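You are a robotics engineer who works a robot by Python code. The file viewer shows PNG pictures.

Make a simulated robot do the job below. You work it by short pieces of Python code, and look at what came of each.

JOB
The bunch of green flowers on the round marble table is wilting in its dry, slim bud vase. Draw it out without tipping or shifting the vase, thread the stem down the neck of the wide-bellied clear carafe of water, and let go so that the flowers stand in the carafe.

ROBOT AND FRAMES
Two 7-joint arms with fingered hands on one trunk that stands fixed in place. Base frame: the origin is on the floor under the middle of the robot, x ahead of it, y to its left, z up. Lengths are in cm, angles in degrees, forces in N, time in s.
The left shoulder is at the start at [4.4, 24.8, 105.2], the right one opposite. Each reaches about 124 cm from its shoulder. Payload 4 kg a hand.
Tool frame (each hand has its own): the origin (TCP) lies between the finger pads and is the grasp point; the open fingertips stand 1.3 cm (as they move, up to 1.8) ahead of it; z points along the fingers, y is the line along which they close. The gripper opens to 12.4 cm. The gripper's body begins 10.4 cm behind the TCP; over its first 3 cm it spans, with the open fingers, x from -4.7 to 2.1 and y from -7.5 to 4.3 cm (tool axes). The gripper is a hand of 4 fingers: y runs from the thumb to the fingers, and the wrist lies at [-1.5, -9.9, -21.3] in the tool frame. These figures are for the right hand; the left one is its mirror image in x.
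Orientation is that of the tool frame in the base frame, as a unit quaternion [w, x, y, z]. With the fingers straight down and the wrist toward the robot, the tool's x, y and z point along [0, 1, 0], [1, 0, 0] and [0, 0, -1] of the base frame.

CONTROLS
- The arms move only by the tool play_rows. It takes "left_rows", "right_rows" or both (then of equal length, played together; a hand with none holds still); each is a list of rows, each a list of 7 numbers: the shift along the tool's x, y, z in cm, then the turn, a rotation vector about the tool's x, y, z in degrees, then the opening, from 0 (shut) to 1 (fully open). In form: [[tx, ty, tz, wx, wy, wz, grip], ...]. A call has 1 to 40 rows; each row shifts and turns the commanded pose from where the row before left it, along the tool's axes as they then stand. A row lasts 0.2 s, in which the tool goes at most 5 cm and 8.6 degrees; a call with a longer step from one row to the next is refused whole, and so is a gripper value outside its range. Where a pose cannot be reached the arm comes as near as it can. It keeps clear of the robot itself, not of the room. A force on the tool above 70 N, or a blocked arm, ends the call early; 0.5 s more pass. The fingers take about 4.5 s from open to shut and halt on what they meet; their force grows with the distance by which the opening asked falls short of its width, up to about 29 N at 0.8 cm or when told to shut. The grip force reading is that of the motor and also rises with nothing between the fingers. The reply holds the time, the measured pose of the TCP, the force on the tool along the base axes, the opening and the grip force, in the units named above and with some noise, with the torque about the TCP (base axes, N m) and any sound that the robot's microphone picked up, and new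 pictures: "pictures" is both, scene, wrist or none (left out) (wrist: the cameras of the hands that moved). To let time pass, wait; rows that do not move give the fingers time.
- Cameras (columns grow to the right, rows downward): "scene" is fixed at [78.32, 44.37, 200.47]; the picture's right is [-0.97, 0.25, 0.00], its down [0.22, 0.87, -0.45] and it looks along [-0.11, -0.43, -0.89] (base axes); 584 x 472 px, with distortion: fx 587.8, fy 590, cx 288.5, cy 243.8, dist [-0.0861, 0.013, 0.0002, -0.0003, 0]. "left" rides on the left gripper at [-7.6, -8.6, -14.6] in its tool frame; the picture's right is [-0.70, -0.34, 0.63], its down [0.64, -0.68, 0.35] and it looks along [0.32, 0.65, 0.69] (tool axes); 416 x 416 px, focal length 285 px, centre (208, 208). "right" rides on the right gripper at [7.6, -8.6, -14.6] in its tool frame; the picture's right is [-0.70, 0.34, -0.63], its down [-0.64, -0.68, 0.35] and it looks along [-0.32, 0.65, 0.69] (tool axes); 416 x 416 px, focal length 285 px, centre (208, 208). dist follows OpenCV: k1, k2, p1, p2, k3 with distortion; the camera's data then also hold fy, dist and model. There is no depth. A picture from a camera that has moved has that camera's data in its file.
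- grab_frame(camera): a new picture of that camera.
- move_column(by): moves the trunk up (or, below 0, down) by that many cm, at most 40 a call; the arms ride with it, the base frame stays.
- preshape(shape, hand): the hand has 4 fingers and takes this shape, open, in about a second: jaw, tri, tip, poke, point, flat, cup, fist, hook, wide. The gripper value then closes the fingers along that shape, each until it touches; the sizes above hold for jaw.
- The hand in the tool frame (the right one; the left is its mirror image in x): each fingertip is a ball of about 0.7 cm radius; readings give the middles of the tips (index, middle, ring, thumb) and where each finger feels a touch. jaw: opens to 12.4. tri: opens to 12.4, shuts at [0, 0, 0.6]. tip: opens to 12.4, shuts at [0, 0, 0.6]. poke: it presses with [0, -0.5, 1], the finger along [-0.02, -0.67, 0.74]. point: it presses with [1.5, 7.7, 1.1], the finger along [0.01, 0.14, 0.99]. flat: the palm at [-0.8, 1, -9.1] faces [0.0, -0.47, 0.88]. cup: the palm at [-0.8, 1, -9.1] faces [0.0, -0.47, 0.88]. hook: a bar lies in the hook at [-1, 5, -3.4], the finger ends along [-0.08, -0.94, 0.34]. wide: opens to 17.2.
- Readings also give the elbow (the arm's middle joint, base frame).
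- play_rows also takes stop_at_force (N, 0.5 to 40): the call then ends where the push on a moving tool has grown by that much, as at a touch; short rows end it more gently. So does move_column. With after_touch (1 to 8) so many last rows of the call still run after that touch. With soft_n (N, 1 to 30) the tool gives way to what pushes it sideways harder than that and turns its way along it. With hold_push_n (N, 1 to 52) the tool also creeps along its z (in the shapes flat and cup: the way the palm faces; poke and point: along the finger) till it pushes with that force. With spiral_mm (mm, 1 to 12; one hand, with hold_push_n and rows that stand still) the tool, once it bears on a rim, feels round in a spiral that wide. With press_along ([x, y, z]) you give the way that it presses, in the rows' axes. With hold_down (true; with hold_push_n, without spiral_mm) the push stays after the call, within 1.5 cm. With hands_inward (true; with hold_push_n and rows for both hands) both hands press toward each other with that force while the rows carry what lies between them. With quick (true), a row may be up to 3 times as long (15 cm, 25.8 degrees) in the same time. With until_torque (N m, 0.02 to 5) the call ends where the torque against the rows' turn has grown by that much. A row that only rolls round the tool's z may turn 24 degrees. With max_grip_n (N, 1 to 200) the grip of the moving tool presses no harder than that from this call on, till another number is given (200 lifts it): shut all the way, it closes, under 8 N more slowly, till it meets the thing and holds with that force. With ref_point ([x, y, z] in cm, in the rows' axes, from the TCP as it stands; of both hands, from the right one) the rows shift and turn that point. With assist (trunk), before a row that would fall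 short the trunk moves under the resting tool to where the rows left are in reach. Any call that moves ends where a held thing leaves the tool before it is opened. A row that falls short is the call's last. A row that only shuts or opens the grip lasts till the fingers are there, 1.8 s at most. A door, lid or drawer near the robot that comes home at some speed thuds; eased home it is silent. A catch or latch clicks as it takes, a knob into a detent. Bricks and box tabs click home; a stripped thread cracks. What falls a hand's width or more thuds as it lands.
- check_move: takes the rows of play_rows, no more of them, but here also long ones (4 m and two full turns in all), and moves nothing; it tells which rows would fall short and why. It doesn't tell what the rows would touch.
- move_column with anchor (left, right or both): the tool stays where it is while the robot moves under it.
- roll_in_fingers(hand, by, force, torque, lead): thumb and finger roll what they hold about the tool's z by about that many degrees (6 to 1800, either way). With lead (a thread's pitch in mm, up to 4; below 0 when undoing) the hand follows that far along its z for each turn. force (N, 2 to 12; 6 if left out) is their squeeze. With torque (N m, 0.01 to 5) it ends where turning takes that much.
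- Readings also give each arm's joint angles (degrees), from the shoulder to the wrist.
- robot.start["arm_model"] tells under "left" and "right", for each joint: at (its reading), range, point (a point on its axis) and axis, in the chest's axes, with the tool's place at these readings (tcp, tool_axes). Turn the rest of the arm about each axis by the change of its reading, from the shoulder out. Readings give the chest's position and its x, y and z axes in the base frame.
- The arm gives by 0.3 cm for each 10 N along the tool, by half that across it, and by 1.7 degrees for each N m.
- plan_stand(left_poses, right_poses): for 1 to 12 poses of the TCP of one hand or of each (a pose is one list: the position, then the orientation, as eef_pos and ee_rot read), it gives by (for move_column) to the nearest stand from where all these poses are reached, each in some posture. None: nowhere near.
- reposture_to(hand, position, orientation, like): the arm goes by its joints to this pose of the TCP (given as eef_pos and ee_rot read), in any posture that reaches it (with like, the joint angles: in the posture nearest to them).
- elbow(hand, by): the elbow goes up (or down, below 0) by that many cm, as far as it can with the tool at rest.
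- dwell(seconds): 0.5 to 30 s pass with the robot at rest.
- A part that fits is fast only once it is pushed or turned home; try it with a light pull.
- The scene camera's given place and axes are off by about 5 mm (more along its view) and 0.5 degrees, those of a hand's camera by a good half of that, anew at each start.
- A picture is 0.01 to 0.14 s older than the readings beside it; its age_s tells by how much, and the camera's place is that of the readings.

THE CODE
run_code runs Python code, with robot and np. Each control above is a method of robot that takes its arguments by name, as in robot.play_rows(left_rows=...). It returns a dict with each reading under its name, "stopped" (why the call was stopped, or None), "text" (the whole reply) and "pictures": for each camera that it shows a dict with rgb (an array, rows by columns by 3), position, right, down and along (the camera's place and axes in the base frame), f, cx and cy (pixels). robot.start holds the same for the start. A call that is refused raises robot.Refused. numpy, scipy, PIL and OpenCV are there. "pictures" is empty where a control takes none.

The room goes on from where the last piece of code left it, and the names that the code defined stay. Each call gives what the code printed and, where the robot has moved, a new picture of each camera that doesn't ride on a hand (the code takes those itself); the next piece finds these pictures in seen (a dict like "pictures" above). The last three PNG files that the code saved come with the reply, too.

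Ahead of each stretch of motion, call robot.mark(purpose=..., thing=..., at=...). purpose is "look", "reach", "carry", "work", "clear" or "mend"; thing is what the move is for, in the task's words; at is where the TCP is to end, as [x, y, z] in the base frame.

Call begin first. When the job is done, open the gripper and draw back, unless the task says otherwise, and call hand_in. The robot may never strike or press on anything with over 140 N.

Request:
begin()

```text
The code runs in /workdir/runs/start0.
clock: 0.0
left_eef_pos: [67.24, 27.07, 110.51]
left_ee_rot: [0.001, 0.707, 0.707, -0.001]
left_force: [0.0, -0.2, -0.3]
left_moment: [-0.01, -0.01, 0.01]
left_grip_width: 12.38
left_grip_force: 0.1
left_shape: jaw
left_fingertips: [[-0.82, 6.86, 0.59], [0.98, 6.94, 0.43], [2.63, 7.03, 0.03], [0.03, -6.9, 0.14]]
left_joint angles: [84.0, 43.6, -34.0, 116.4, 61.6, -115.6, 47.9]
left_elbow: [43.04, 59.35, 97.9]
right_eef_pos: [59.47, -21.66, 110.94]
right_ee_rot: [-0.001, 0.707, 0.707, -0.001]
right_force: [-0.1, -0.1, 0.2]
right_moment: [0.02, 0.01, -0.03]
right_grip_width: 12.39
right_grip_force: 0.0
right_shape: jaw
right_fingertips: [[0.81, 6.88, 0.49], [-0.96, 6.86, 0.53], [-2.6, 6.91, 0.04], [-0.04, -6.9, 0.09]]
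right_joint angles: [92.2, 46.0, -42.8, 125.6, 71.2, -115.5, 62.8]
right_elbow: [42.41, -60.63, 103.06]
trunk travel left (down, up): [-21.6, 26.2]
chest position: [1.0, -0.06, 105.81]
chest axes: [[0.9856, 0.0, -0.1692], [0.0, 1.0, -0.0001], [0.1692, 0.0001, 0.9856]]
at 0 s; pictures: scene
```

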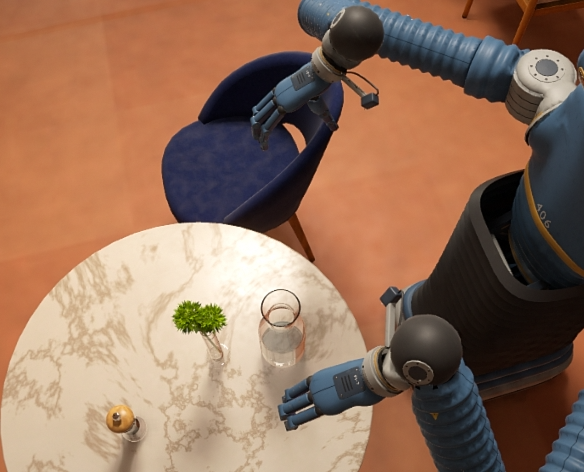

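```python
from PIL import Image
import cv2
print(robot.start.keys())
print(robot.start['arm_model'])
P={}
for c in ['scene','left','right']:
    r=robot.grab_frame(camera=c)
    p=r['pictures'][c]; P[c]=p
    print(c,{k:v for k,v in p.items() if k!='rgb'})
im=Image.fromarray(P['scene']['rgb']).crop((140,250,340,410)).resize((1200,960),Image.LANCZOS); im.save('a.png')
Image.fromarray(P['left']['rgb']).resize((832,832),Image.LANCZOS).save('b.png')
Image.fromarray(P['right']['rgb']).resize((832,832),Image.LANCZOS).save('c.png')
```

```text
dict_keys(['stopped', 'text', 'clock', 'left_eef_pos', 'left_ee_rot', 'left_force', 'left_moment', 'left_grip_width', 'left_grip_force', 'left_shape', 'left_fingertips', 'left_joint angles', 'left_elbow', 'right_eef_pos', 'right_ee_rot', 'right_force', 'right_moment', 'right_grip_width', 'right_grip_force', 'right_shape', 'right_fingertips', 'right_joint angles', 'right_elbow', 'trunk travel left (down, up)', 'chest position', 'chest axes', 'pictures', 'arm_model'])
{'left': {'at': [84.03, 43.59, -34.05, 116.39, 61.62, -115.56, 47.93], 'range': [[-66.0, 170.0], [-23.0, 147.0], [-147.0, 147.0], [2.0, 144.0], [-164.0, 164.0], [-115.0, 115.0], [-172.0, 172.0]], 'point': [[3.4, 16.26, 0.13], [3.4, 24.8, 0.13], [14.64, 35.55, -0.98], [42.58, 59.17, -0.7], [47.19, 50.48, 11.65], [50.35, 28.62, 35.68], [54.37, 28.62, 31.93]], 'axis': [[0.0, -1.0, -0.0001], [0.0985, -0.0001, 0.9951], [-0.7207, -0.6895, 0.0713], [0.5134, -0.6, -0.6135], [-0.0969, 0.6698, -0.7362], [-0.5063, -0.67, -0.543], [-0.7313, -0.0002, 0.6821]], 'slides': [False, False, False, False, False, False, False], 'tcp': [63.81, 27.12, 16.4], 'tool_axes': [[-0.0001, 1.0, 0.0002], [0.9848, 0.0001, 0.1735], [0.1735, 0.0002, -0.9848]]}, 'right': {'at': [92.2, 45.95, -42.8, 125.57, 71.21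, -115.53, 62.76], 'range': [[-66.0, 170.0], [-23.0, 147.0], [-147.0, 147.0], [2.0, 144.0], [-164.0, 164.0], [-115.0, 115.0], [-172.0, 172.0]], 'point': [[3.4, -16.29, 0.13], [3.4, -24.82, 0.13], [14.24, -36.03, 0.6], [41.19, -60.46, 4.47], [43.71, -49.27, 15.32], [42.62, -23.08, 34.77], [46.64, -23.09, 31.02]], 'axis': [[0.0, -1.0, -0.0001], [0.0439, 0.0001, -0.999], [0.6946, -0.7187, 0.0304], [-0.5566, -0.5102, 0.6556], [-0.0334, 0.8023, 0.596], [0.6065, -0.4577, 0.6501], [0.7312, -0.0001, -0.6822]], 'slides': [False, False, False, False, False, False, False], 'tcp': [56.07, -21.59, 15.49], 'tool_axes': [[0.0, 1.0, -0.0001], [0.9849, 0.0, 0.1734], [0.1734, -0.0001, -0.9849]]}}
scene {'position': array([ 78.32,  44.37, 200.47]), 'right': array([-0.969 ,  0.2472,  0.    ]), 'down': array([ 0.2212,  0.8668, -0.4469]), 'along': array([-0.1105, -0.433 , -0.8946]), 'f': 587.8, 'cx': 288.5, 'cy': 243.8, 'fy': 590.0, 'dist': array([-0.0861,  0.013 ,  0.0002, -0.0003,  0.    ]), 'model': 'radial', 'age_s': 0.076}
left {'position': array([ 58.6 ,  19.48, 125.1 ]), 'right': array([-0.3377, -0.696 , -0.6336]), 'down': array([-0.6815,  0.6452, -0.3456]), 'along': array([ 0.6493,  0.3151, -0.6921]), 'f': 284.9, 'cx': 208.0, 'cy': 208.0, 'age_s': 0.038}
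right {'position': array([ 50.77, -13.88, 125.62]), 'right': array([ 0.3387, -0.6965,  0.6325]), 'down': array([-0.683 , -0.6444, -0.3439]), 'along': array([ 0.6472, -0.3156, -0.694 ]), 'f': 284.9, 'cx': 208.0, 'cy': 208.0, 'age_s': 0.047}
at 0 s; pictures: a.png, b.png, c.png
```

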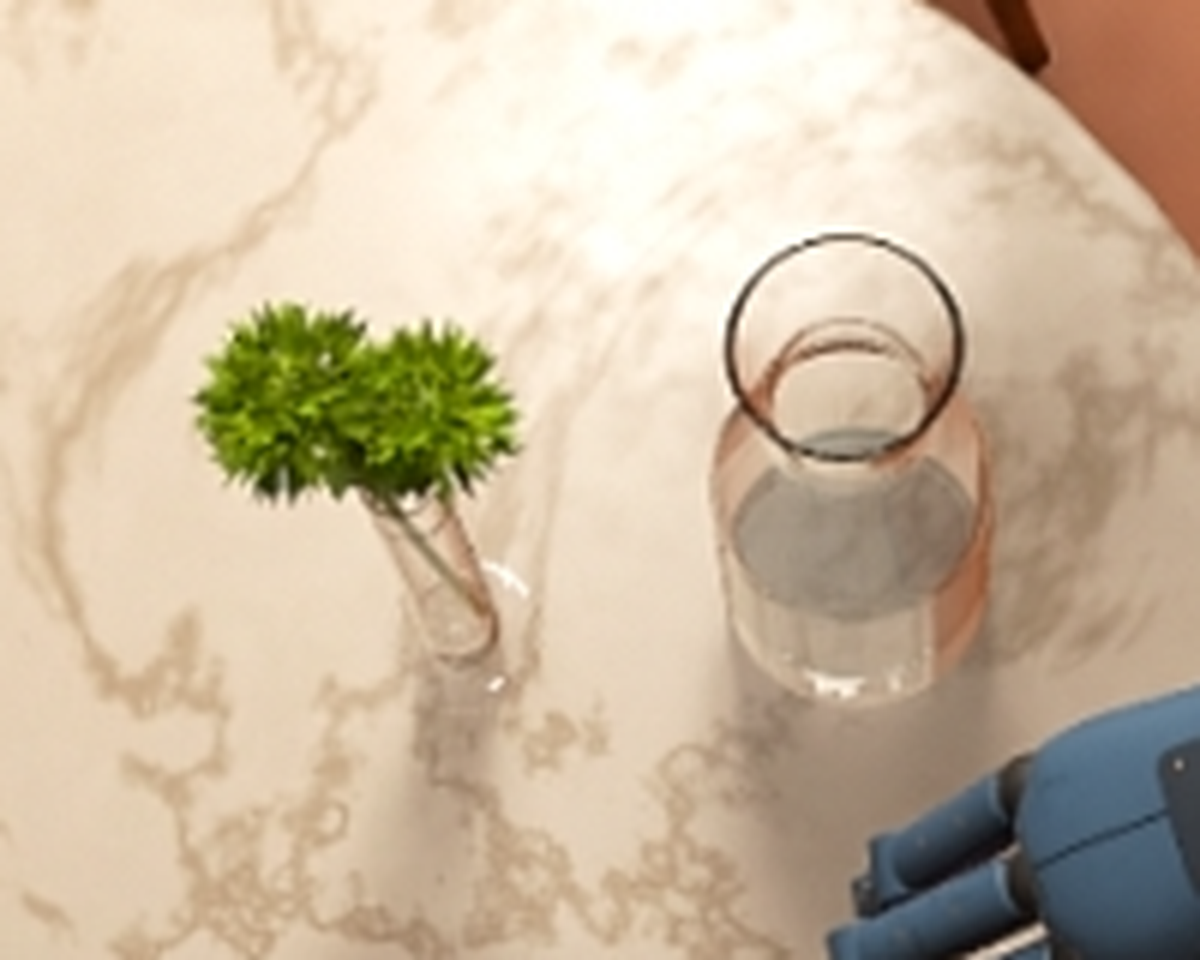

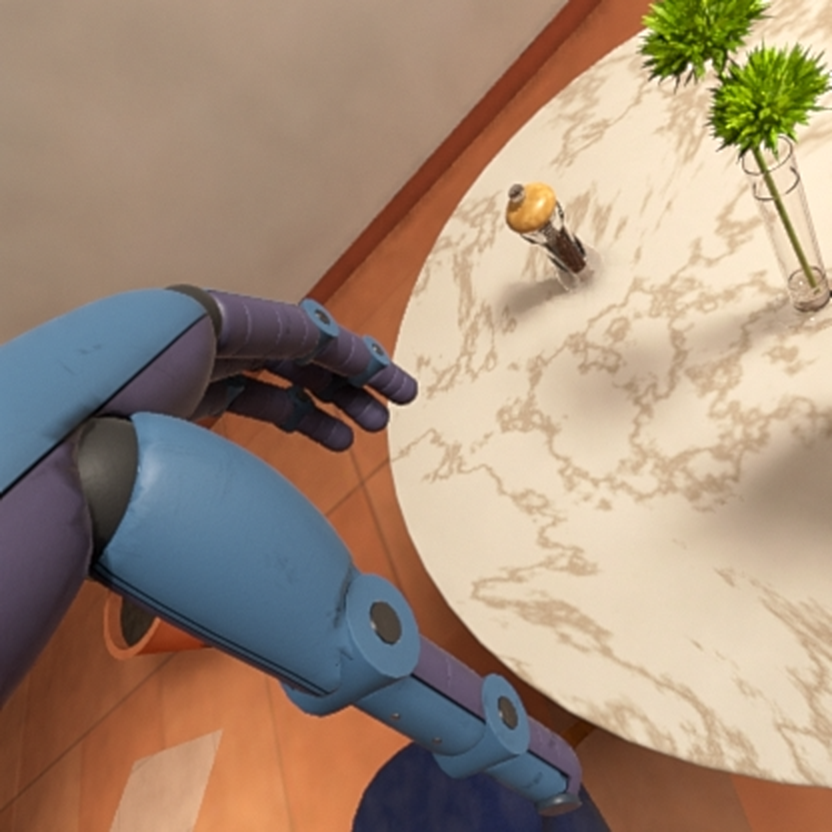

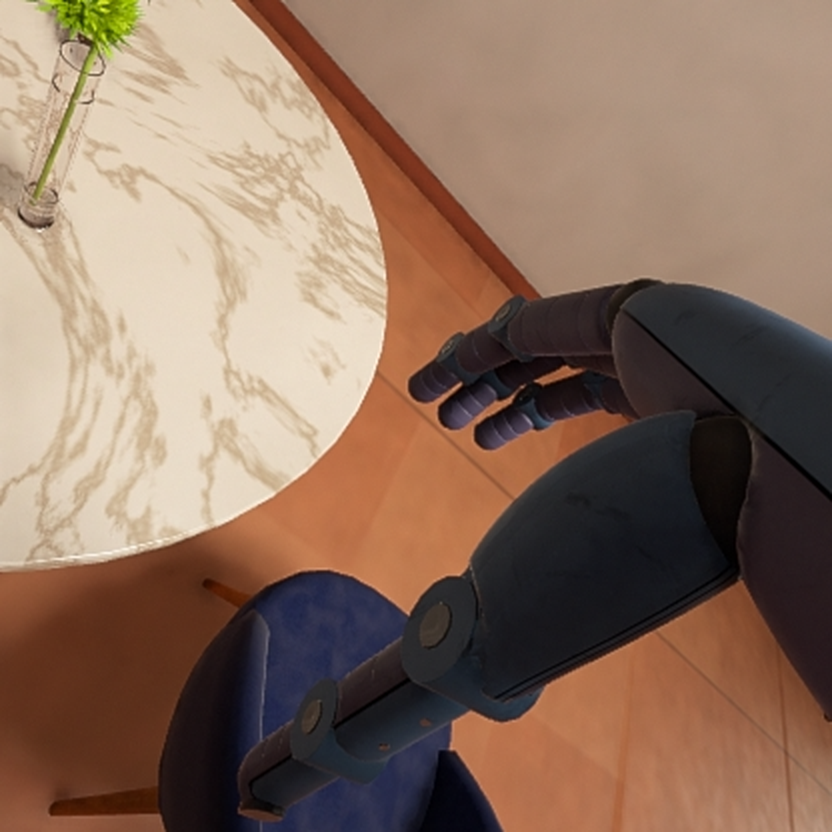

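```python
from scipy.spatial.transform import Rotation as Rot, Slerp
def ray(p,u,v):
    if 'dist' in p:
        K=np.array([[p['f'],0,p['cx']],[0,p['fy'],p['cy']],[0,0,1]])
        x,y=cv2.undistortPoints(np.array([[[u,v]]],float),K,np.array(p['dist']))[0,0]
    else: x,y=(u-p['cx'])/p['f'],(v-p['cy'])/p['f']
    d=x*p['right']+y*p['down']+p['along']; return np.array(p['position']),d/np.linalg.norm(d)
def proj(p,X):
    X=np.atleast_2d(X).astype(float)-p['position']
    c=np.c_[X@p['right'],X@p['down'],X@p['along']]
    if 'dist' in p:
        K=np.array([[p['f'],0,p['cx']],[0,p['fy'],p['cy']],[0,0,1]])
        return cv2.projectPoints(c,np.zeros(3),np.zeros(3),K,np.array(p['dist']))[0][:,0]
    return np.c_[c[:,0]/c[:,2]*p['f']+p['cx'],c[:,1]/c[:,2]*p['f']+p['cy']]
def tri(*rs):
    A=np.zeros((3,3));b=np.zeros(3)
    for o,d in rs:
        M=np.eye(3)-np.outer(d,d);A+=M;b+=M@o
    X=np.linalg.solve(A,b)
    return X,[round(float(np.linalg.norm(np.cross(X-o,d))),2) for o,d in rs]
def atz(r,z):
    o,d=r; return o+d*(z-o[2])/d[2]
from PIL import ImageDraw
def crop(p,box,s,name,pts=None,grid=10):
    im=Image.fromarray(p['rgb']).crop(box).resize(((box[2]-box[0])*s,(box[3]-box[1])*s),Image.BICUBIC)
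    d=ImageDraw.Draw(im)
    for u in range((box[0]//grid+1)*grid,box[2],grid):
        x=(u-box[0]+.5)*s; d.line([x,0,x,8],fill='blue'); d.text((x+2,8),str(u),fill='blue')
    for v in range((box[1]//grid+1)*grid,box[3],grid):
        y=(v-box[1]+.5)*s; d.line([0,y,8,y],fill='blue'); d.text((10,y-4),str(v),fill='blue')
    if pts is not None:
        for u,v in pts:
            x=(u-box[0]+.5)*s;y=(v-box[1]+.5)*s; d.ellipse([x-2,y-2,x+2,y+2],fill='red')
    im.save(name)
def avg(c,n=6):
    ps=[robot.grab_frame(camera=c)['pictures'][c] for i in range(n)]
    p=dict(ps[-1]); p['rgb']=np.mean([q['rgb'] for q in ps],0).round().astype(np.uint8)
    for k in ['position','right','down','along']: p[k]=np.mean([q[k] for q in ps],0)
    return p
P0={c:avg(c) for c in ['scene','left','right']}
crop(P0['left'],(306,0,416,170),7,'a.png')
crop(P0['right'],(0,0,90,130),9,'b.png')
crop(P0['scene'],(160,275,320,385),8,'c.png')
```

```text
at 0 s; pictures: a.png, b.png, c.png
```

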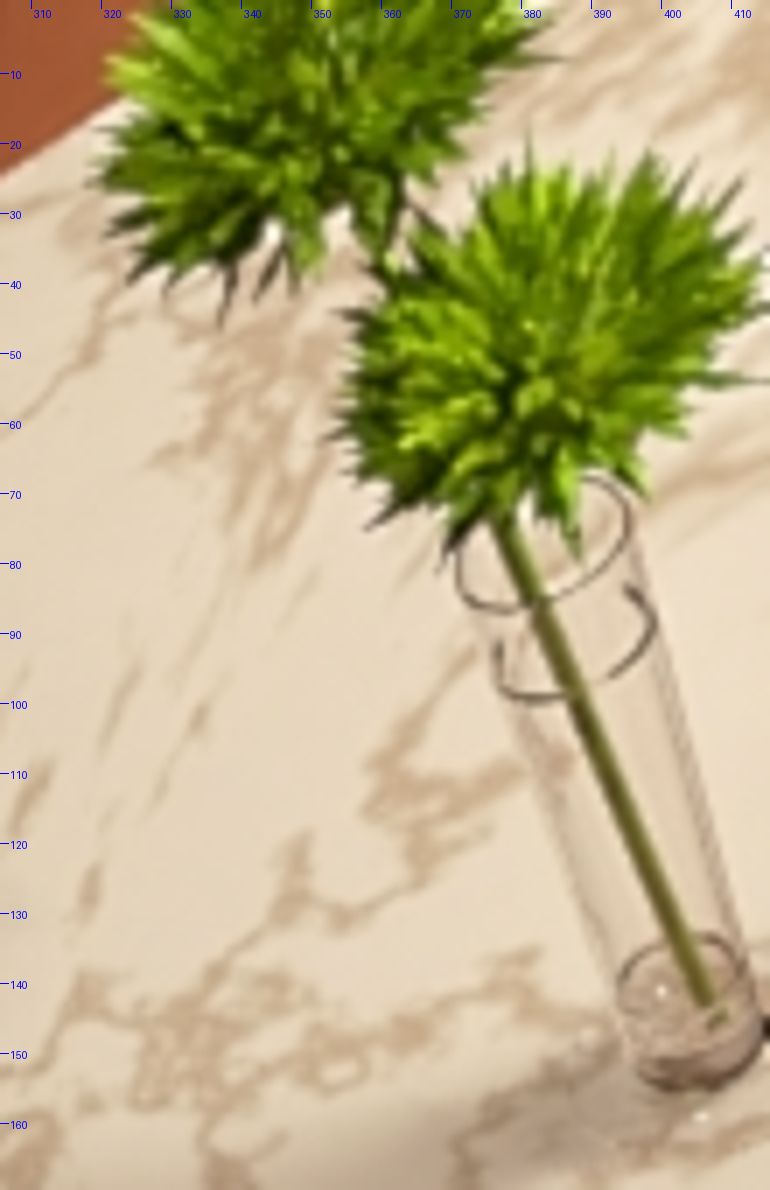

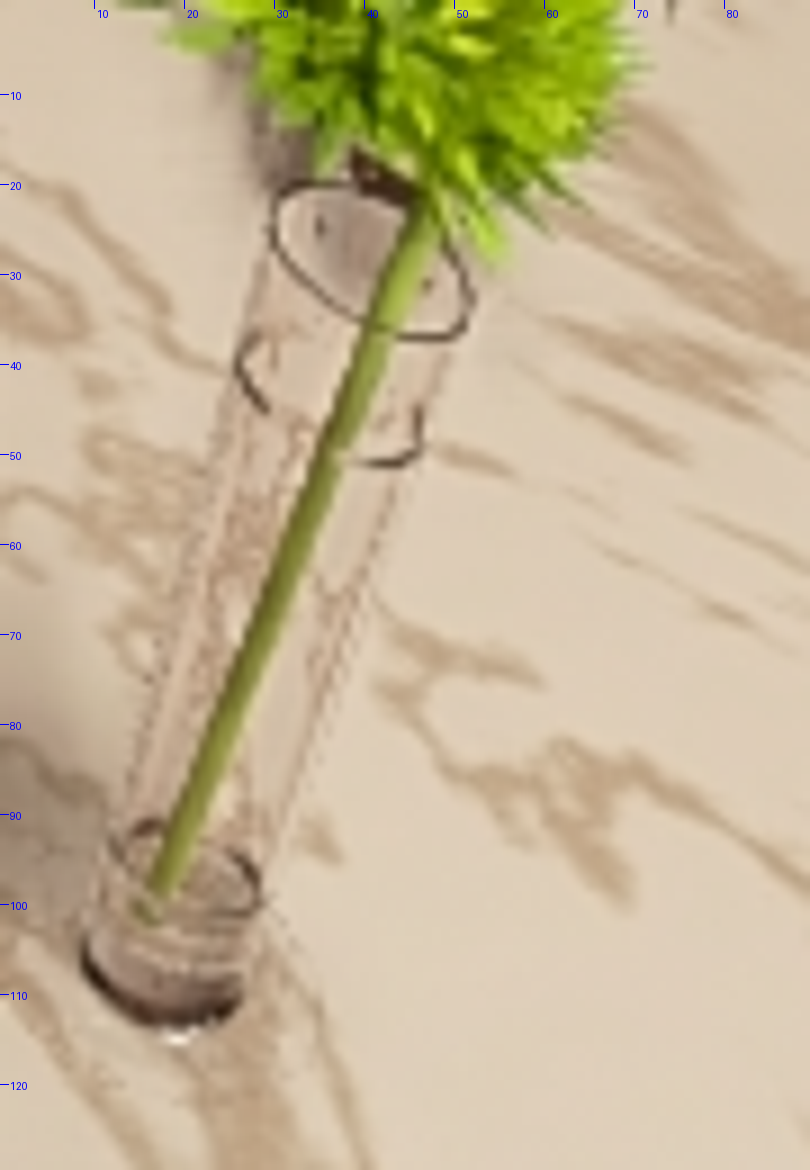

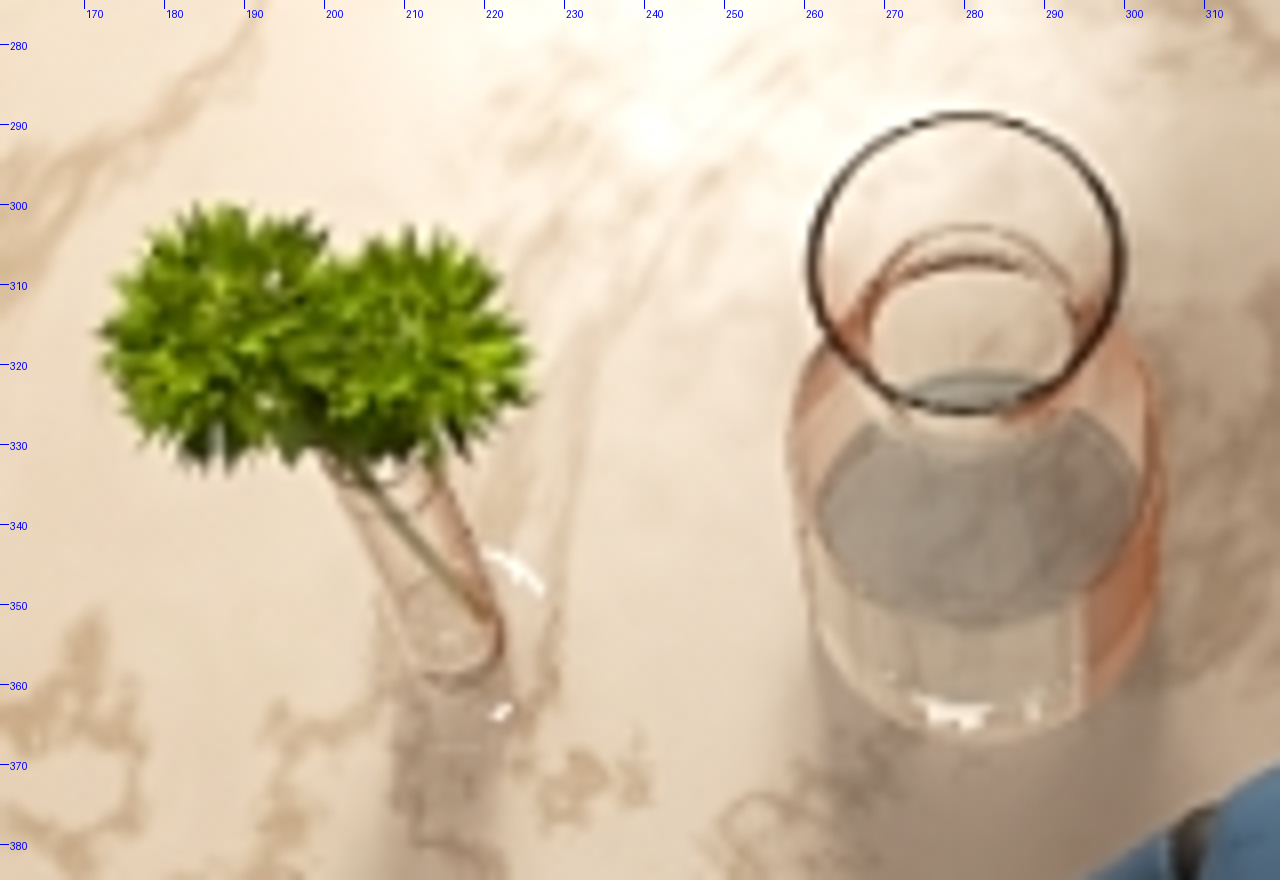

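```python
S,L,R=P0['scene'],P0['left'],P0['right']
print('rim',tri(ray(L,383.2,77.2),ray(R,40.9,28.4)))
print('stem end',tri(ray(L,408,145.5),ray(R,15.7,100.8),ray(S,220.5,352)))
print('stem end',tri(ray(L,408,145.5),ray(R,15.7,100.8)))
print('vase bot',tri(ray(L,405,147.5),ray(R,17.7,106),ray(S,215.7,354)))
print('head1',tri(ray(L,383,48),ray(S,210,317)))
print('head2',tri(ray(L,347,12),ray(S,187,316)))
print('mill top',tri(ray(L,258,95),ray(S,117,421)))
# stem line from planes
def plane(p,a,b):
    o,d1=ray(p,*a);_,d2=ray(p,*b);n=np.cross(d1,d2);n/=np.linalg.norm(n);return n,n@o
pl=[plane(L,(377.5,75),(406.5,142)),plane(R,(46,24),(17,98)),plane(S,(204,334),(220,351.5))]
for z in [76,80,85,90,92,95,100]:
    A=np.array([n[:2] for n,c in pl]);b=np.array([c-n[2]*z for n,c in pl])
    print(z,np.linalg.solve(A[:2],b[:2]),np.linalg.lstsq(A,b,rcond=None)[0])
for z in [72,74,76,90,94,98,102]:
    print(z,atz(ray(S,280.3,307.3),z),np.linalg.norm(atz(ray(S,261,307.3),z)-atz(ray(S,299.7,307.3),z)),atz(ray(S,282,347),z))
```

```text
rim (array([84.67798019,  5.31560983, 93.04119346]), [0.1, 0.1])
stem end (array([83.85402235,  5.66196685, 77.03974955]), [0.45, 0.09, 0.52])
stem end (array([83.67772845,  5.38517816, 77.50772169]), [0.11, 0.11])
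vase bot (array([84.90964689,  5.47486894, 75.01916795]), [0.39, 0.21, 0.27])
head1 (array([83.29317472,  5.58388726, 98.48126626]), [0.31, 0.31])
head2 (array([ 87.02261192,   5.83625753, 102.27613794]), [0.32, 0.32])
mill top (array([104.92155   ,  17.09348806,  88.85596631]), [1.06, 1.06])
76 [83.47960339  5.40920161] [83.83315269  5.4584281 ]
80 [83.96100679  5.40967184] [84.33477067  5.46171291]
85 [84.56276103  5.41025963] [84.96179314  5.46581892]
90 [85.16451528  5.41084741] [85.5888156   5.46992493]
92 [85.40521698  5.41108253] [85.83962459  5.47156734]
95 [85.76626953  5.4114352 ] [86.21583807  5.47403094]
100 [86.36802377  5.41202299] [86.84286054  5.47813695]
72 [68.35262453 -2.38124675 72.        ] 8.981890518698709 [70.26871088  6.90562442 72.        ]
74 [68.50779501 -1.65343097 74.        ] 8.84206191250739 [70.39405203  7.48886371 74.        ]
76 [68.66296548 -0.92561519 76.        ] 8.7022333063161 [70.51939319  8.072103   76.        ]
90 [69.74915881  4.16909528 90.        ] 7.72343306297693 [71.39678128 12.154778   90.        ]
94 [70.05949976  5.62472685 94.        ] 7.443775850594303 [71.64746359 13.32125658 94.        ]
98 [70.36984071  7.08035841 98.        ] 7.16411863821169 [71.8981459  14.48773515 98.        ]
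102 [ 70.68018166   8.53598997 102.        ] 6.884461425829074 [ 72.14882821  15.65421372 102.        ]
at 0 s; pictures: none, as the robot has not moved
```

```python
def q2R(q): return Rot.from_quat([q[1],q[2],q[3],q[0]])
def R2q(Rr):
    q=Rr.as_quat(); return [q[3],q[0],q[1],q[2]]
last=robot.start
def cur(h='right'): return np.array(last[h+'_eef_pos'],float),q2R(last[h+'_ee_rot'])
def rows_from(poses,grips,start):
    p,Rr=start; rows=[]
    if np.isscalar(grips): grips=[grips]*len(poses)
    for (q,Q),g in zip(poses,grips):
        t=Rr.inv().apply(np.array(q)-p); w=(Rr.inv()*Q).as_rotvec(degrees=True)
        rows.append([*map(float,t),*map(float,w),float(g)]); p,Rr=np.array(q,float),Q
    return rows
def line(a,b,n,ease=True):
    sl=Slerp([0,1],Rot.concatenate([a[1],b[1]])); out=[]
    for i in range(1,n+1):
        s=i/n
        if ease: s=0.5*s+0.5*(3*s*s-2*s**3)
        out.append((np.array(a[0])*(1-s)+np.array(b[0])*s,sl(min(s,1))))
    return out
def camof(p,Rr):
    return dict(position=p+Rr.apply([7.6,-8.6,-14.6]),right=Rr.apply([-0.6965,0.3387,-0.6325]),down=Rr.apply([-0.6444,-0.683,0.3439]),along=Rr.apply([-0.3156,0.6472,0.694]),f=284.9,cx=208,cy=208)
Rdown=Rot.from_matrix(np.array([[0,1,0],[1,0,0],[0,0,-1]]).T)
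def Rside(pitch=0,yaw=0): # pitch: fingers down; yaw about base z
    return Rot.from_euler('z',yaw,degrees=True)*Rot.from_euler('x',90-pitch,degrees=True)*Rdown
print(Rside().as_matrix().round(2))
pts=np.array([[70.4,7.7,99.5],[70.4,7.7,75],[84.7,5.3,93],[87,5.8,102],[84.7,5.3,75]])
for p,pi in [((66,-19,106),40),((68,-18,105),30),((70,-17,104),20),((66,-18,103),20),((85.8,-7,97),0)]:
    print(p,pi,proj(camof(np.array(p),Rside(pi)),pts).round().tolist())
W=[((68,-18,105),Rside(25)),((85.8,-7,97),Rside()),((85.8,5,95),Rside()),((85.8,5,121),Rside()),((70.4,7.5,121),Rside()),((70.4,7.5,102),Rside())]
print(robot.check_move(right_rows=rows_from(W,1,cur()))['text'])
```

```text
[[ 0.  1.  0.]
 [ 0.  0.  1.]
 [ 1.  0. -0.]]
(66, -19, 106) 40 [[11.0, 222.0], [94.0, 315.0], [113.0, 189.0], [97.0, 133.0], [144.0, 255.0]]
(68, -18, 105) 30 [[29.0, 256.0], [124.0, 344.0], [130.0, 213.0], [108.0, 159.0], [170.0, 277.0]]
(70, -17, 104) 20 [[46.0, 288.0], [155.0, 372.0], [147.0, 235.0], [118.0, 183.0], [198.0, 297.0]]
(66, -18, 103) 20 [[58.0, 256.0], [159.0, 345.0], [151.0, 213.0], [124.0, 163.0], [199.0, 277.0]]
(85.8, -7, 97) 0 [[-73.0, 500.0], [206.0, 589.0], [141.0, 330.0], [75.0, 256.0], [261.0, 409.0]]
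every row is in reach
right fingertips at the last pose, as now bent (base frame): [[77.2, 8.1, 103.0], [77.2, 8.1, 101.3], [77.3, 7.6, 99.6], [63.4, 7.7, 102.1]]
at 0 s; pictures: scene
```

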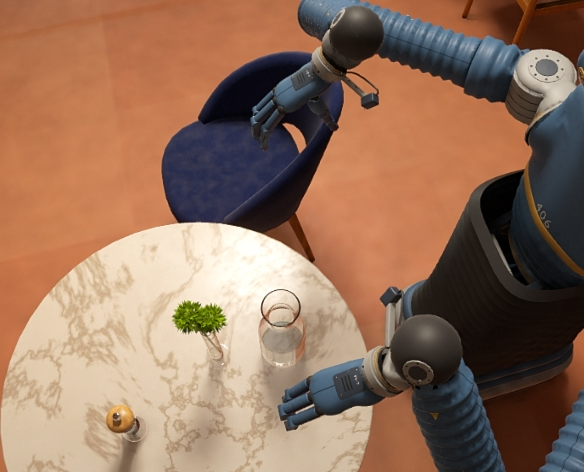

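```python
robot.mark(purpose='reach',thing='bunch of green flowers',at=[85.8,5.0,95.5])
tgt=(np.array([69,-17,103.]),Rside(20))
last=robot.play_rows(right_rows=rows_from(line(cur(),tgt,12),1,cur()))
print(last['text'])
P1=avg('right')
crop(P1,(0,0,416,416),2,'a.png',grid=50)
crop(P1,(80,130,200,250),8,'b.png')
crop(P1,(0,220,200,400),5,'c.png')
```

```text
clock: 3.4
left_eef_pos: [67.24, 27.03, 110.5]
left_ee_rot: [0.001, 0.707, 0.707, -0.001]
left_force: [0.0, 0.0, -0.5]
left_moment: [-0.02, 0.0, 0.04]
left_grip_width: 12.38
left_grip_force: 0.0
left_shape: jaw
left_fingertips: [[-0.82, 6.86, 0.59], [0.98, 6.94, 0.43], [2.63, 7.03, 0.03], [0.03, -6.9, 0.14]]
left_joint angles: [83.9, 43.6, -34.1, 116.4, 61.6, -115.5, 47.9]
left_elbow: [42.99, 59.33, 97.55]
right_eef_pos: [69.0, -16.84, 103.16]
right_ee_rot: [-0.405, 0.578, 0.58, 0.407]
right_force: [-0.2, -0.1, 0.9]
right_moment: [-0.01, -0.02, 0.0]
right_grip_width: 12.39
right_grip_force: 0.1
right_shape: jaw
right_fingertips: [[0.81, 6.88, 0.49], [-0.96, 6.86, 0.53], [-2.6, 6.91, 0.04], [-0.04, -6.9, 0.09]]
right_joint angles: [52.5, 53.2, -24.9, 121.0, 80.7, -48.6, 74.4]
right_elbow: [28.81, -65.7, 83.87]
right joints allow a turn about the tool's z of: [150.0, -220.0]
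trunk travel left (down, up): [-21.6, 26.2]
chest position: [1.08, -0.11, 105.72]
chest axes: [[0.9858, 0.0001, -0.1678], [0.0, 1.0, 0.0005], [0.1678, -0.0005, 0.9858]]
at 3 s; pictures: scene, a.png, b.png, c.png
```

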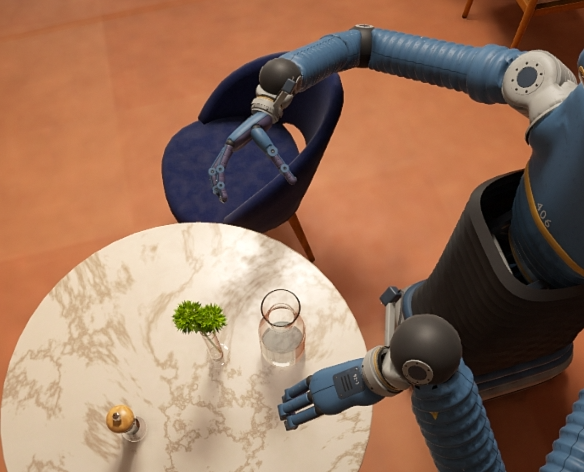

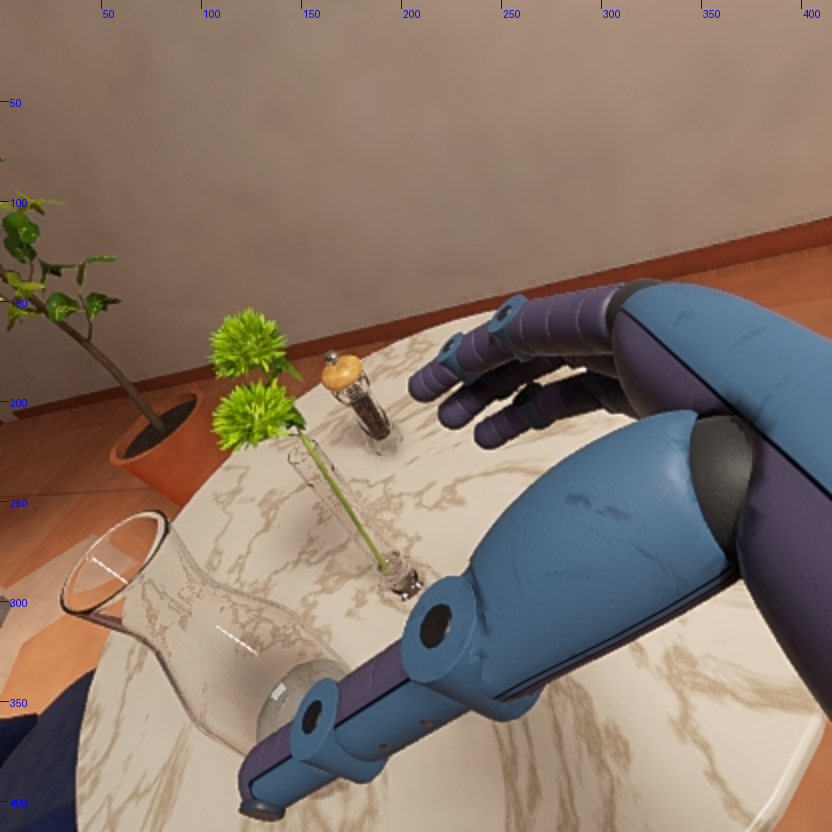

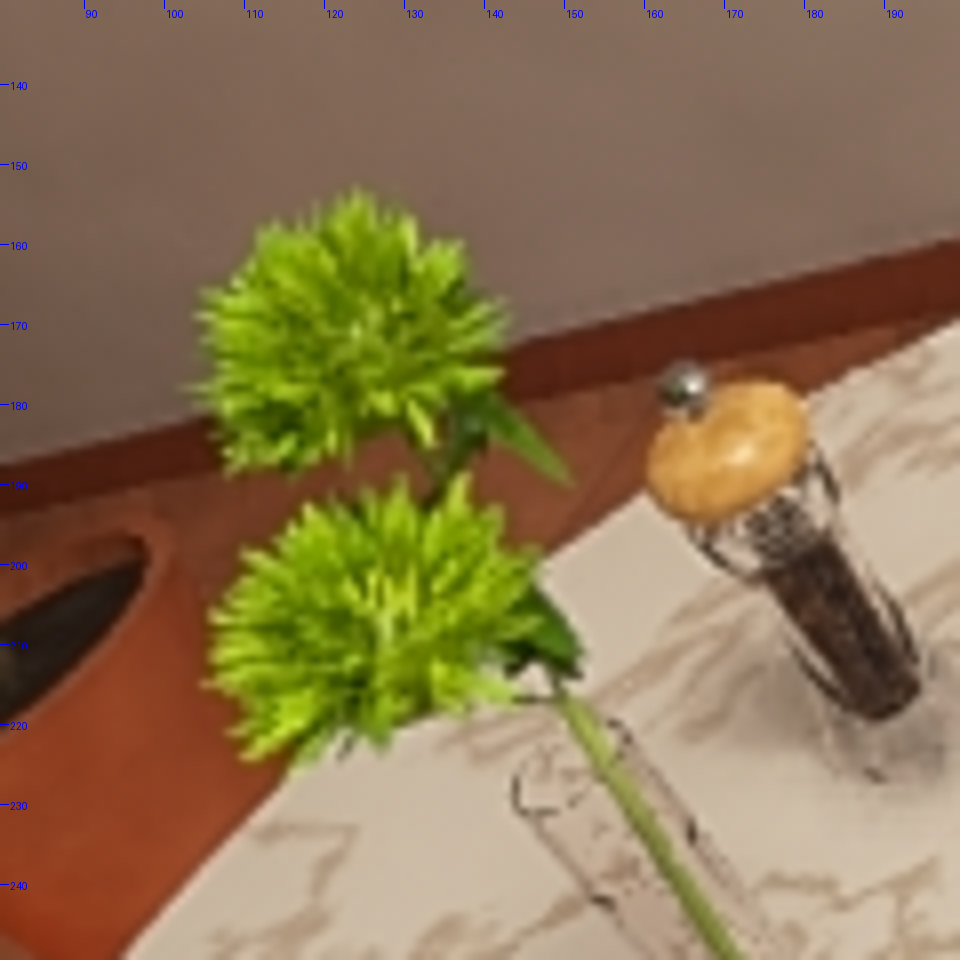

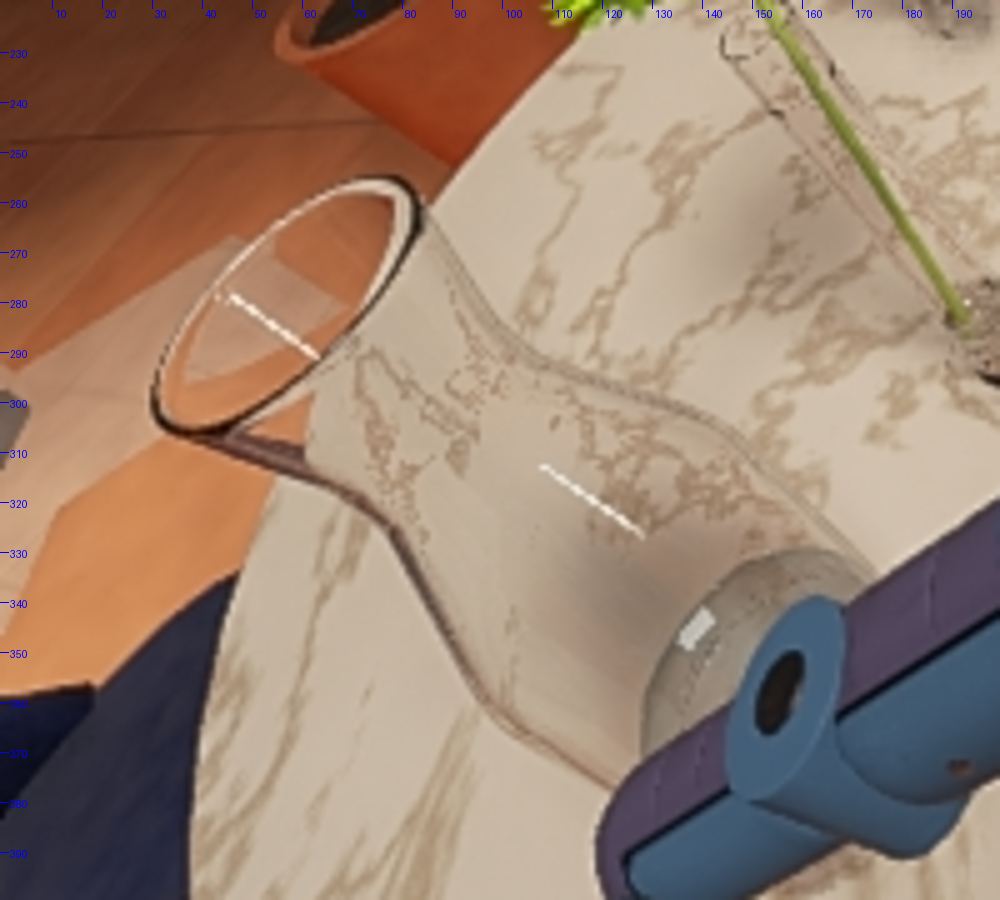

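```python
print('carafe rim',tri(ray(S,280.3,307.3),ray(P1,57.2,280.2)))
print('neck',tri(ray(S,280.8,318),ray(P1,88,304)))
print('head1',tri(ray(L,383,48),ray(S,210,317),ray(P1,125,207)))
print('head2',tri(ray(L,347,12),ray(S,187,316),ray(P1,122.5,171)))
print('rim',tri(ray(L,383.2,77.2),ray(R,40.9,28.4),ray(P1,151,225)))
print('stem end',tri(ray(L,408,145.5),ray(R,15.7,100.8),ray(P1,193,286)))
def ortho(p,y0,xr,zr,s,name):
    xs=np.arange(xr[0],xr[1],1/s); zs=np.arange(zr[1],zr[0],-1/s)
    X,Z=np.meshgrid(xs,zs); uv=proj(p,np.c_[X.ravel(),np.full(X.size,y0),Z.ravel()]).astype(np.float32)
    im=cv2.remap(p['rgb'],uv[:,0].reshape(X.shape),uv[:,1].reshape(X.shape),cv2.INTER_CUBIC)
    im=Image.fromarray(im); d=ImageDraw.Draw(im)
    for x in range(int(xr[0])+1,int(xr[1])):
        d.line([(x-xr[0])*s,0,(x-xr[0])*s,8],fill='blue'); d.text(((x-xr[0])*s-5,10),str(x),fill='blue')
    for z in range(int(zr[0])+1,int(zr[1])):
        d.line([0,(zr[1]-z)*s,8,(zr[1]-z)*s],fill='blue'); d.text((10,(zr[1]-z)*s-5),str(z),fill='blue')
    im.save(name)
ortho(P1,5.4,(76,94),(72,108),28,'a.png')
ortho(P1,7.2,(61,79),(72,108),28,'b.png')
```

```text
carafe rim (array([70.5961505 ,  7.19578034, 98.47105371]), [0.2, 0.2])
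neck (array([70.67974518,  7.27776029, 92.87441278]), [0.29, 0.29])
head1 (array([83.58001533,  5.37185764, 98.23334805]), [0.25, 0.48, 0.34])
head2 (array([ 87.37522611,   5.58705778, 102.07264327]), [0.22, 0.54, 0.43])
rim (array([85.1591208 ,  5.23186953, 92.72316638]), [0.14, 0.37, 0.36])
stem end (array([84.13422703,  5.32260664, 77.09328765]), [0.15, 0.37, 0.4])
at 3 s; pictures: a.png, b.png
```

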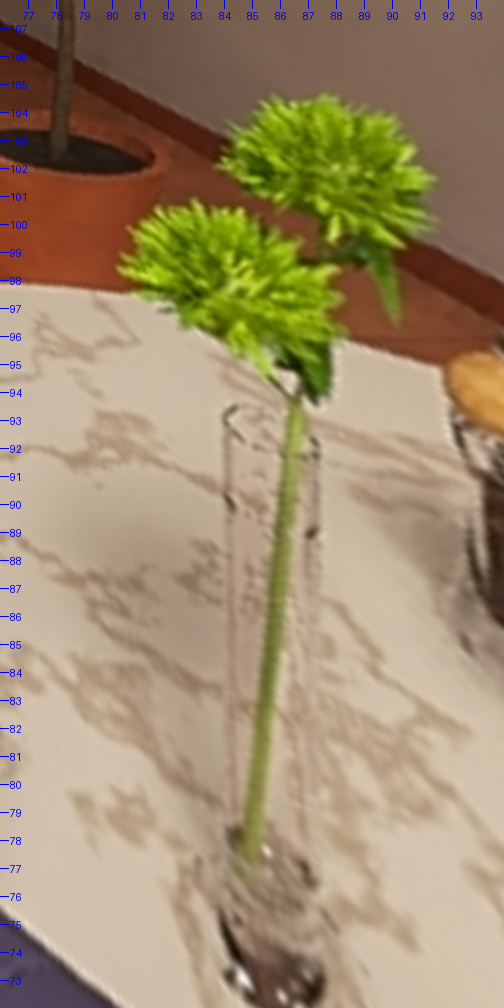

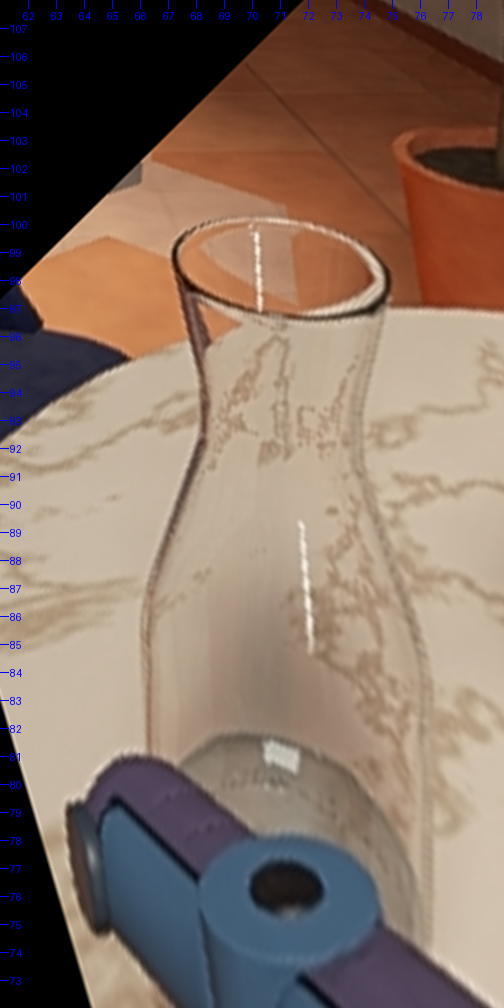

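```python
robot.mark(purpose='reach',thing='bunch of green flowers',at=[86.6,5.1,102.2])
last=robot.preshape(shape='tri',hand='right')
print(last['right_fingertips'])
tgt=(np.array([86.3,-2.5,104.3]),Rside(20))
a=cur()
# a gently curved path that ends along the fingers
ps=[]
for i in range(1,12):
    s=i/11; s=0.5*s+0.5*(3*s*s-2*s**3)
    c=np.array([84,-12,104.8])
    ps.append(((1-s)**2*a[0]+2*s*(1-s)*c+s*s*tgt[0],Rside(20)))
last=robot.play_rows(right_rows=rows_from(ps,list(np.linspace(0.98,0.8,11)),a))
def show(r):
    for k in ['stopped','clock','right_eef_pos','right_ee_rot','right_force','right_moment','right_grip_width','right_grip_force','right_fingertips','right_joint angles','right_elbow']: print(k,r.get(k))
    for k in r:
        if k not in robot.start: print(k,r[k])
show(last)
P2=avg('right'); L2=avg('left'); last2=last
crop(P2,(0,0,416,416),2,'a.png',grid=50,pts=proj(P2,cur()[0]+cur()[1].apply(last['right_fingertips'])))
ortho(P2,5.4,(76,96),(86,108),40,'b.png')
```

```text
[[0.94, 6.88, 0.49], [-0.96, 6.86, 0.53], [-2.36, -1.17, -6.39], [-0.04, -6.9, 0.09]]
stopped None
clock 7.6
right_eef_pos [86.22, -2.48, 104.17]
right_ee_rot [-0.404, 0.58, 0.58, 0.404]
right_force [0.3, -0.5, 0.3]
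right_moment [0.03, -0.02, -0.01]
right_grip_width 9.83
right_grip_force 0.1
right_fingertips [[0.85, 5.67, 0.43], [-0.91, 5.61, 0.49], [-2.42, -1.08, -6.69], [-0.04, -5.75, 0.34]]
right_joint angles [68.8, 30.7, -37.3, 97.4, 70.4, -51.4, 71.3]
right_elbow [45.44, -49.43, 84.49]
right joints allow a turn about the tool's z of [130.0, -210.0]
at 8 s; pictures: scene, a.png, b.png
```

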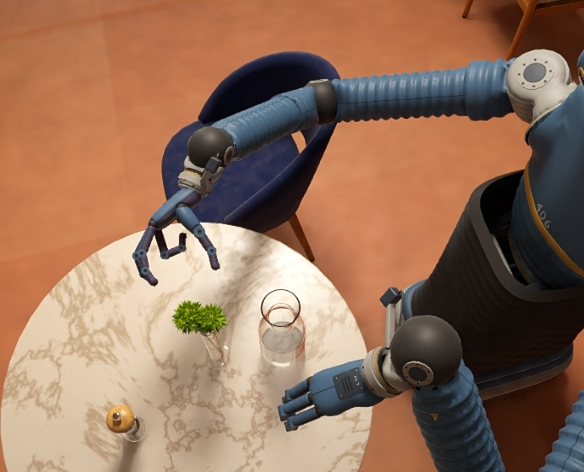

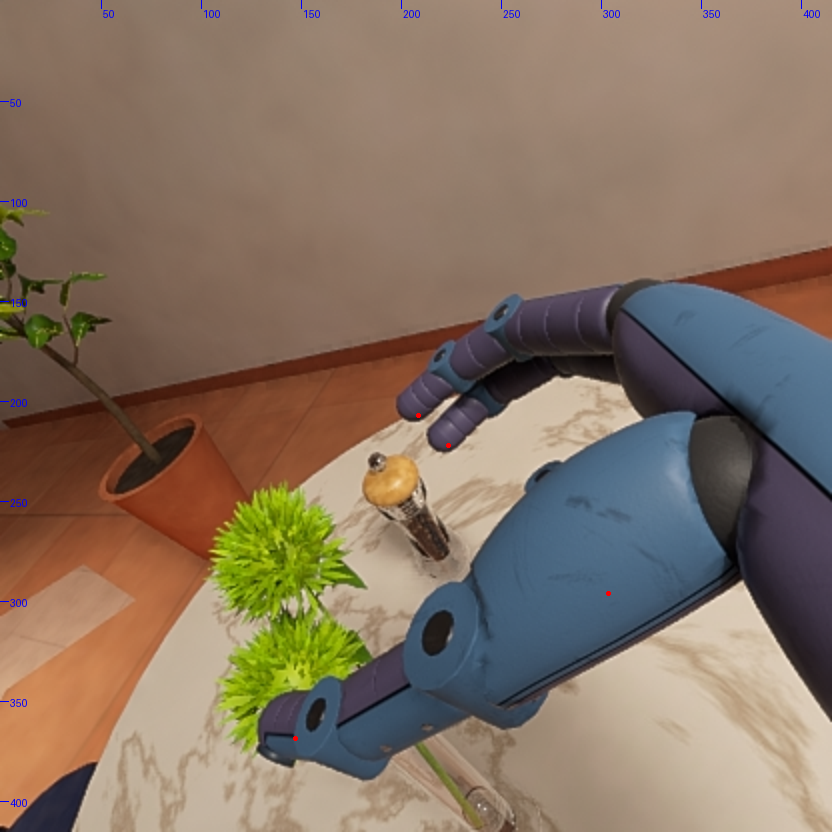

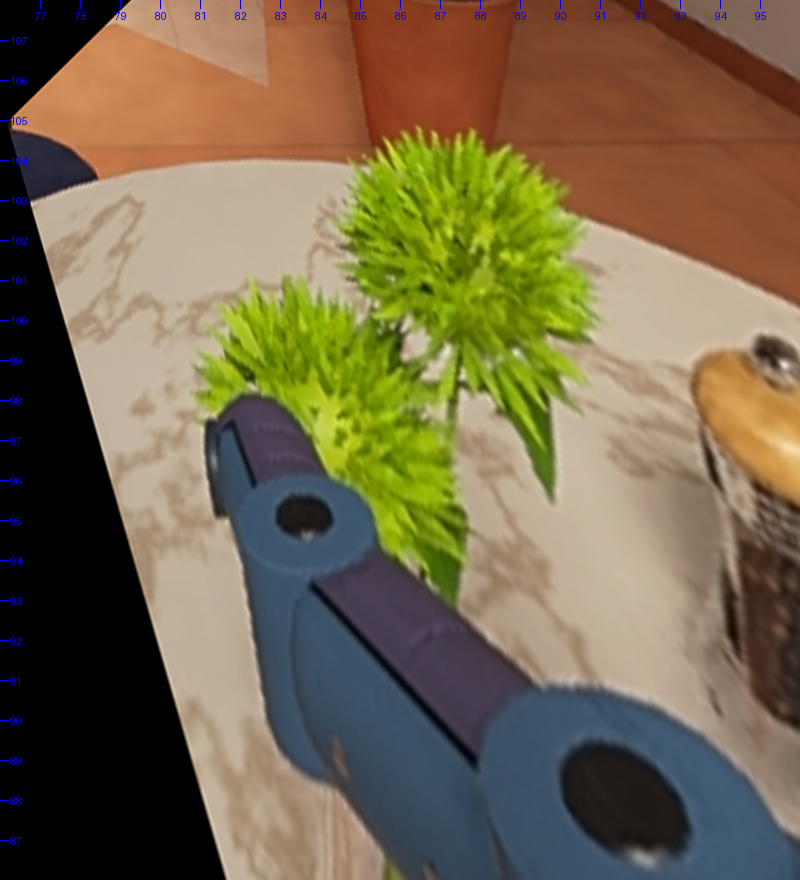

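```python
S2=avg('scene')
def rect(p,z0=74.5,s=5,xr=(45,140),yr=(-30,55)):
    xs=np.arange(xr[0],xr[1],1/s); ys=np.arange(yr[0],yr[1],1/s)
    X,Y=np.meshgrid(xs,ys); W=np.c_[X.ravel(),Y.ravel(),np.full(X.size,z0)]
    uv=proj(p,W).astype(np.float32); uv[(W-p['position'])@p['along']<1]=-10
    return cv2.remap(p['rgb'],uv[:,0].reshape(X.shape),uv[:,1].reshape(X.shape),cv2.INTER_CUBIC)
views={'S':S,'L':L,'R':R,'P1':P1,'P2':P2}
RI={k:rect(v) for k,v in views.items()}
Image.fromarray(np.vstack([np.hstack([RI['S'],RI['L'],RI['R']]),np.hstack([RI['P1'],RI['P2'],rect(S2)])])).save('a.png')
tips2=cur()[0]+cur()[1].apply(last['right_fingertips'])
crop(S2,(125,215,235,340),8,'b.png',pts=proj(S2,tips2))
crop(P2,(95,170,255,390),5,'c.png',pts=proj(P2,tips2))
```

```text
at 8 s; pictures: a.png, b.png, c.png
```

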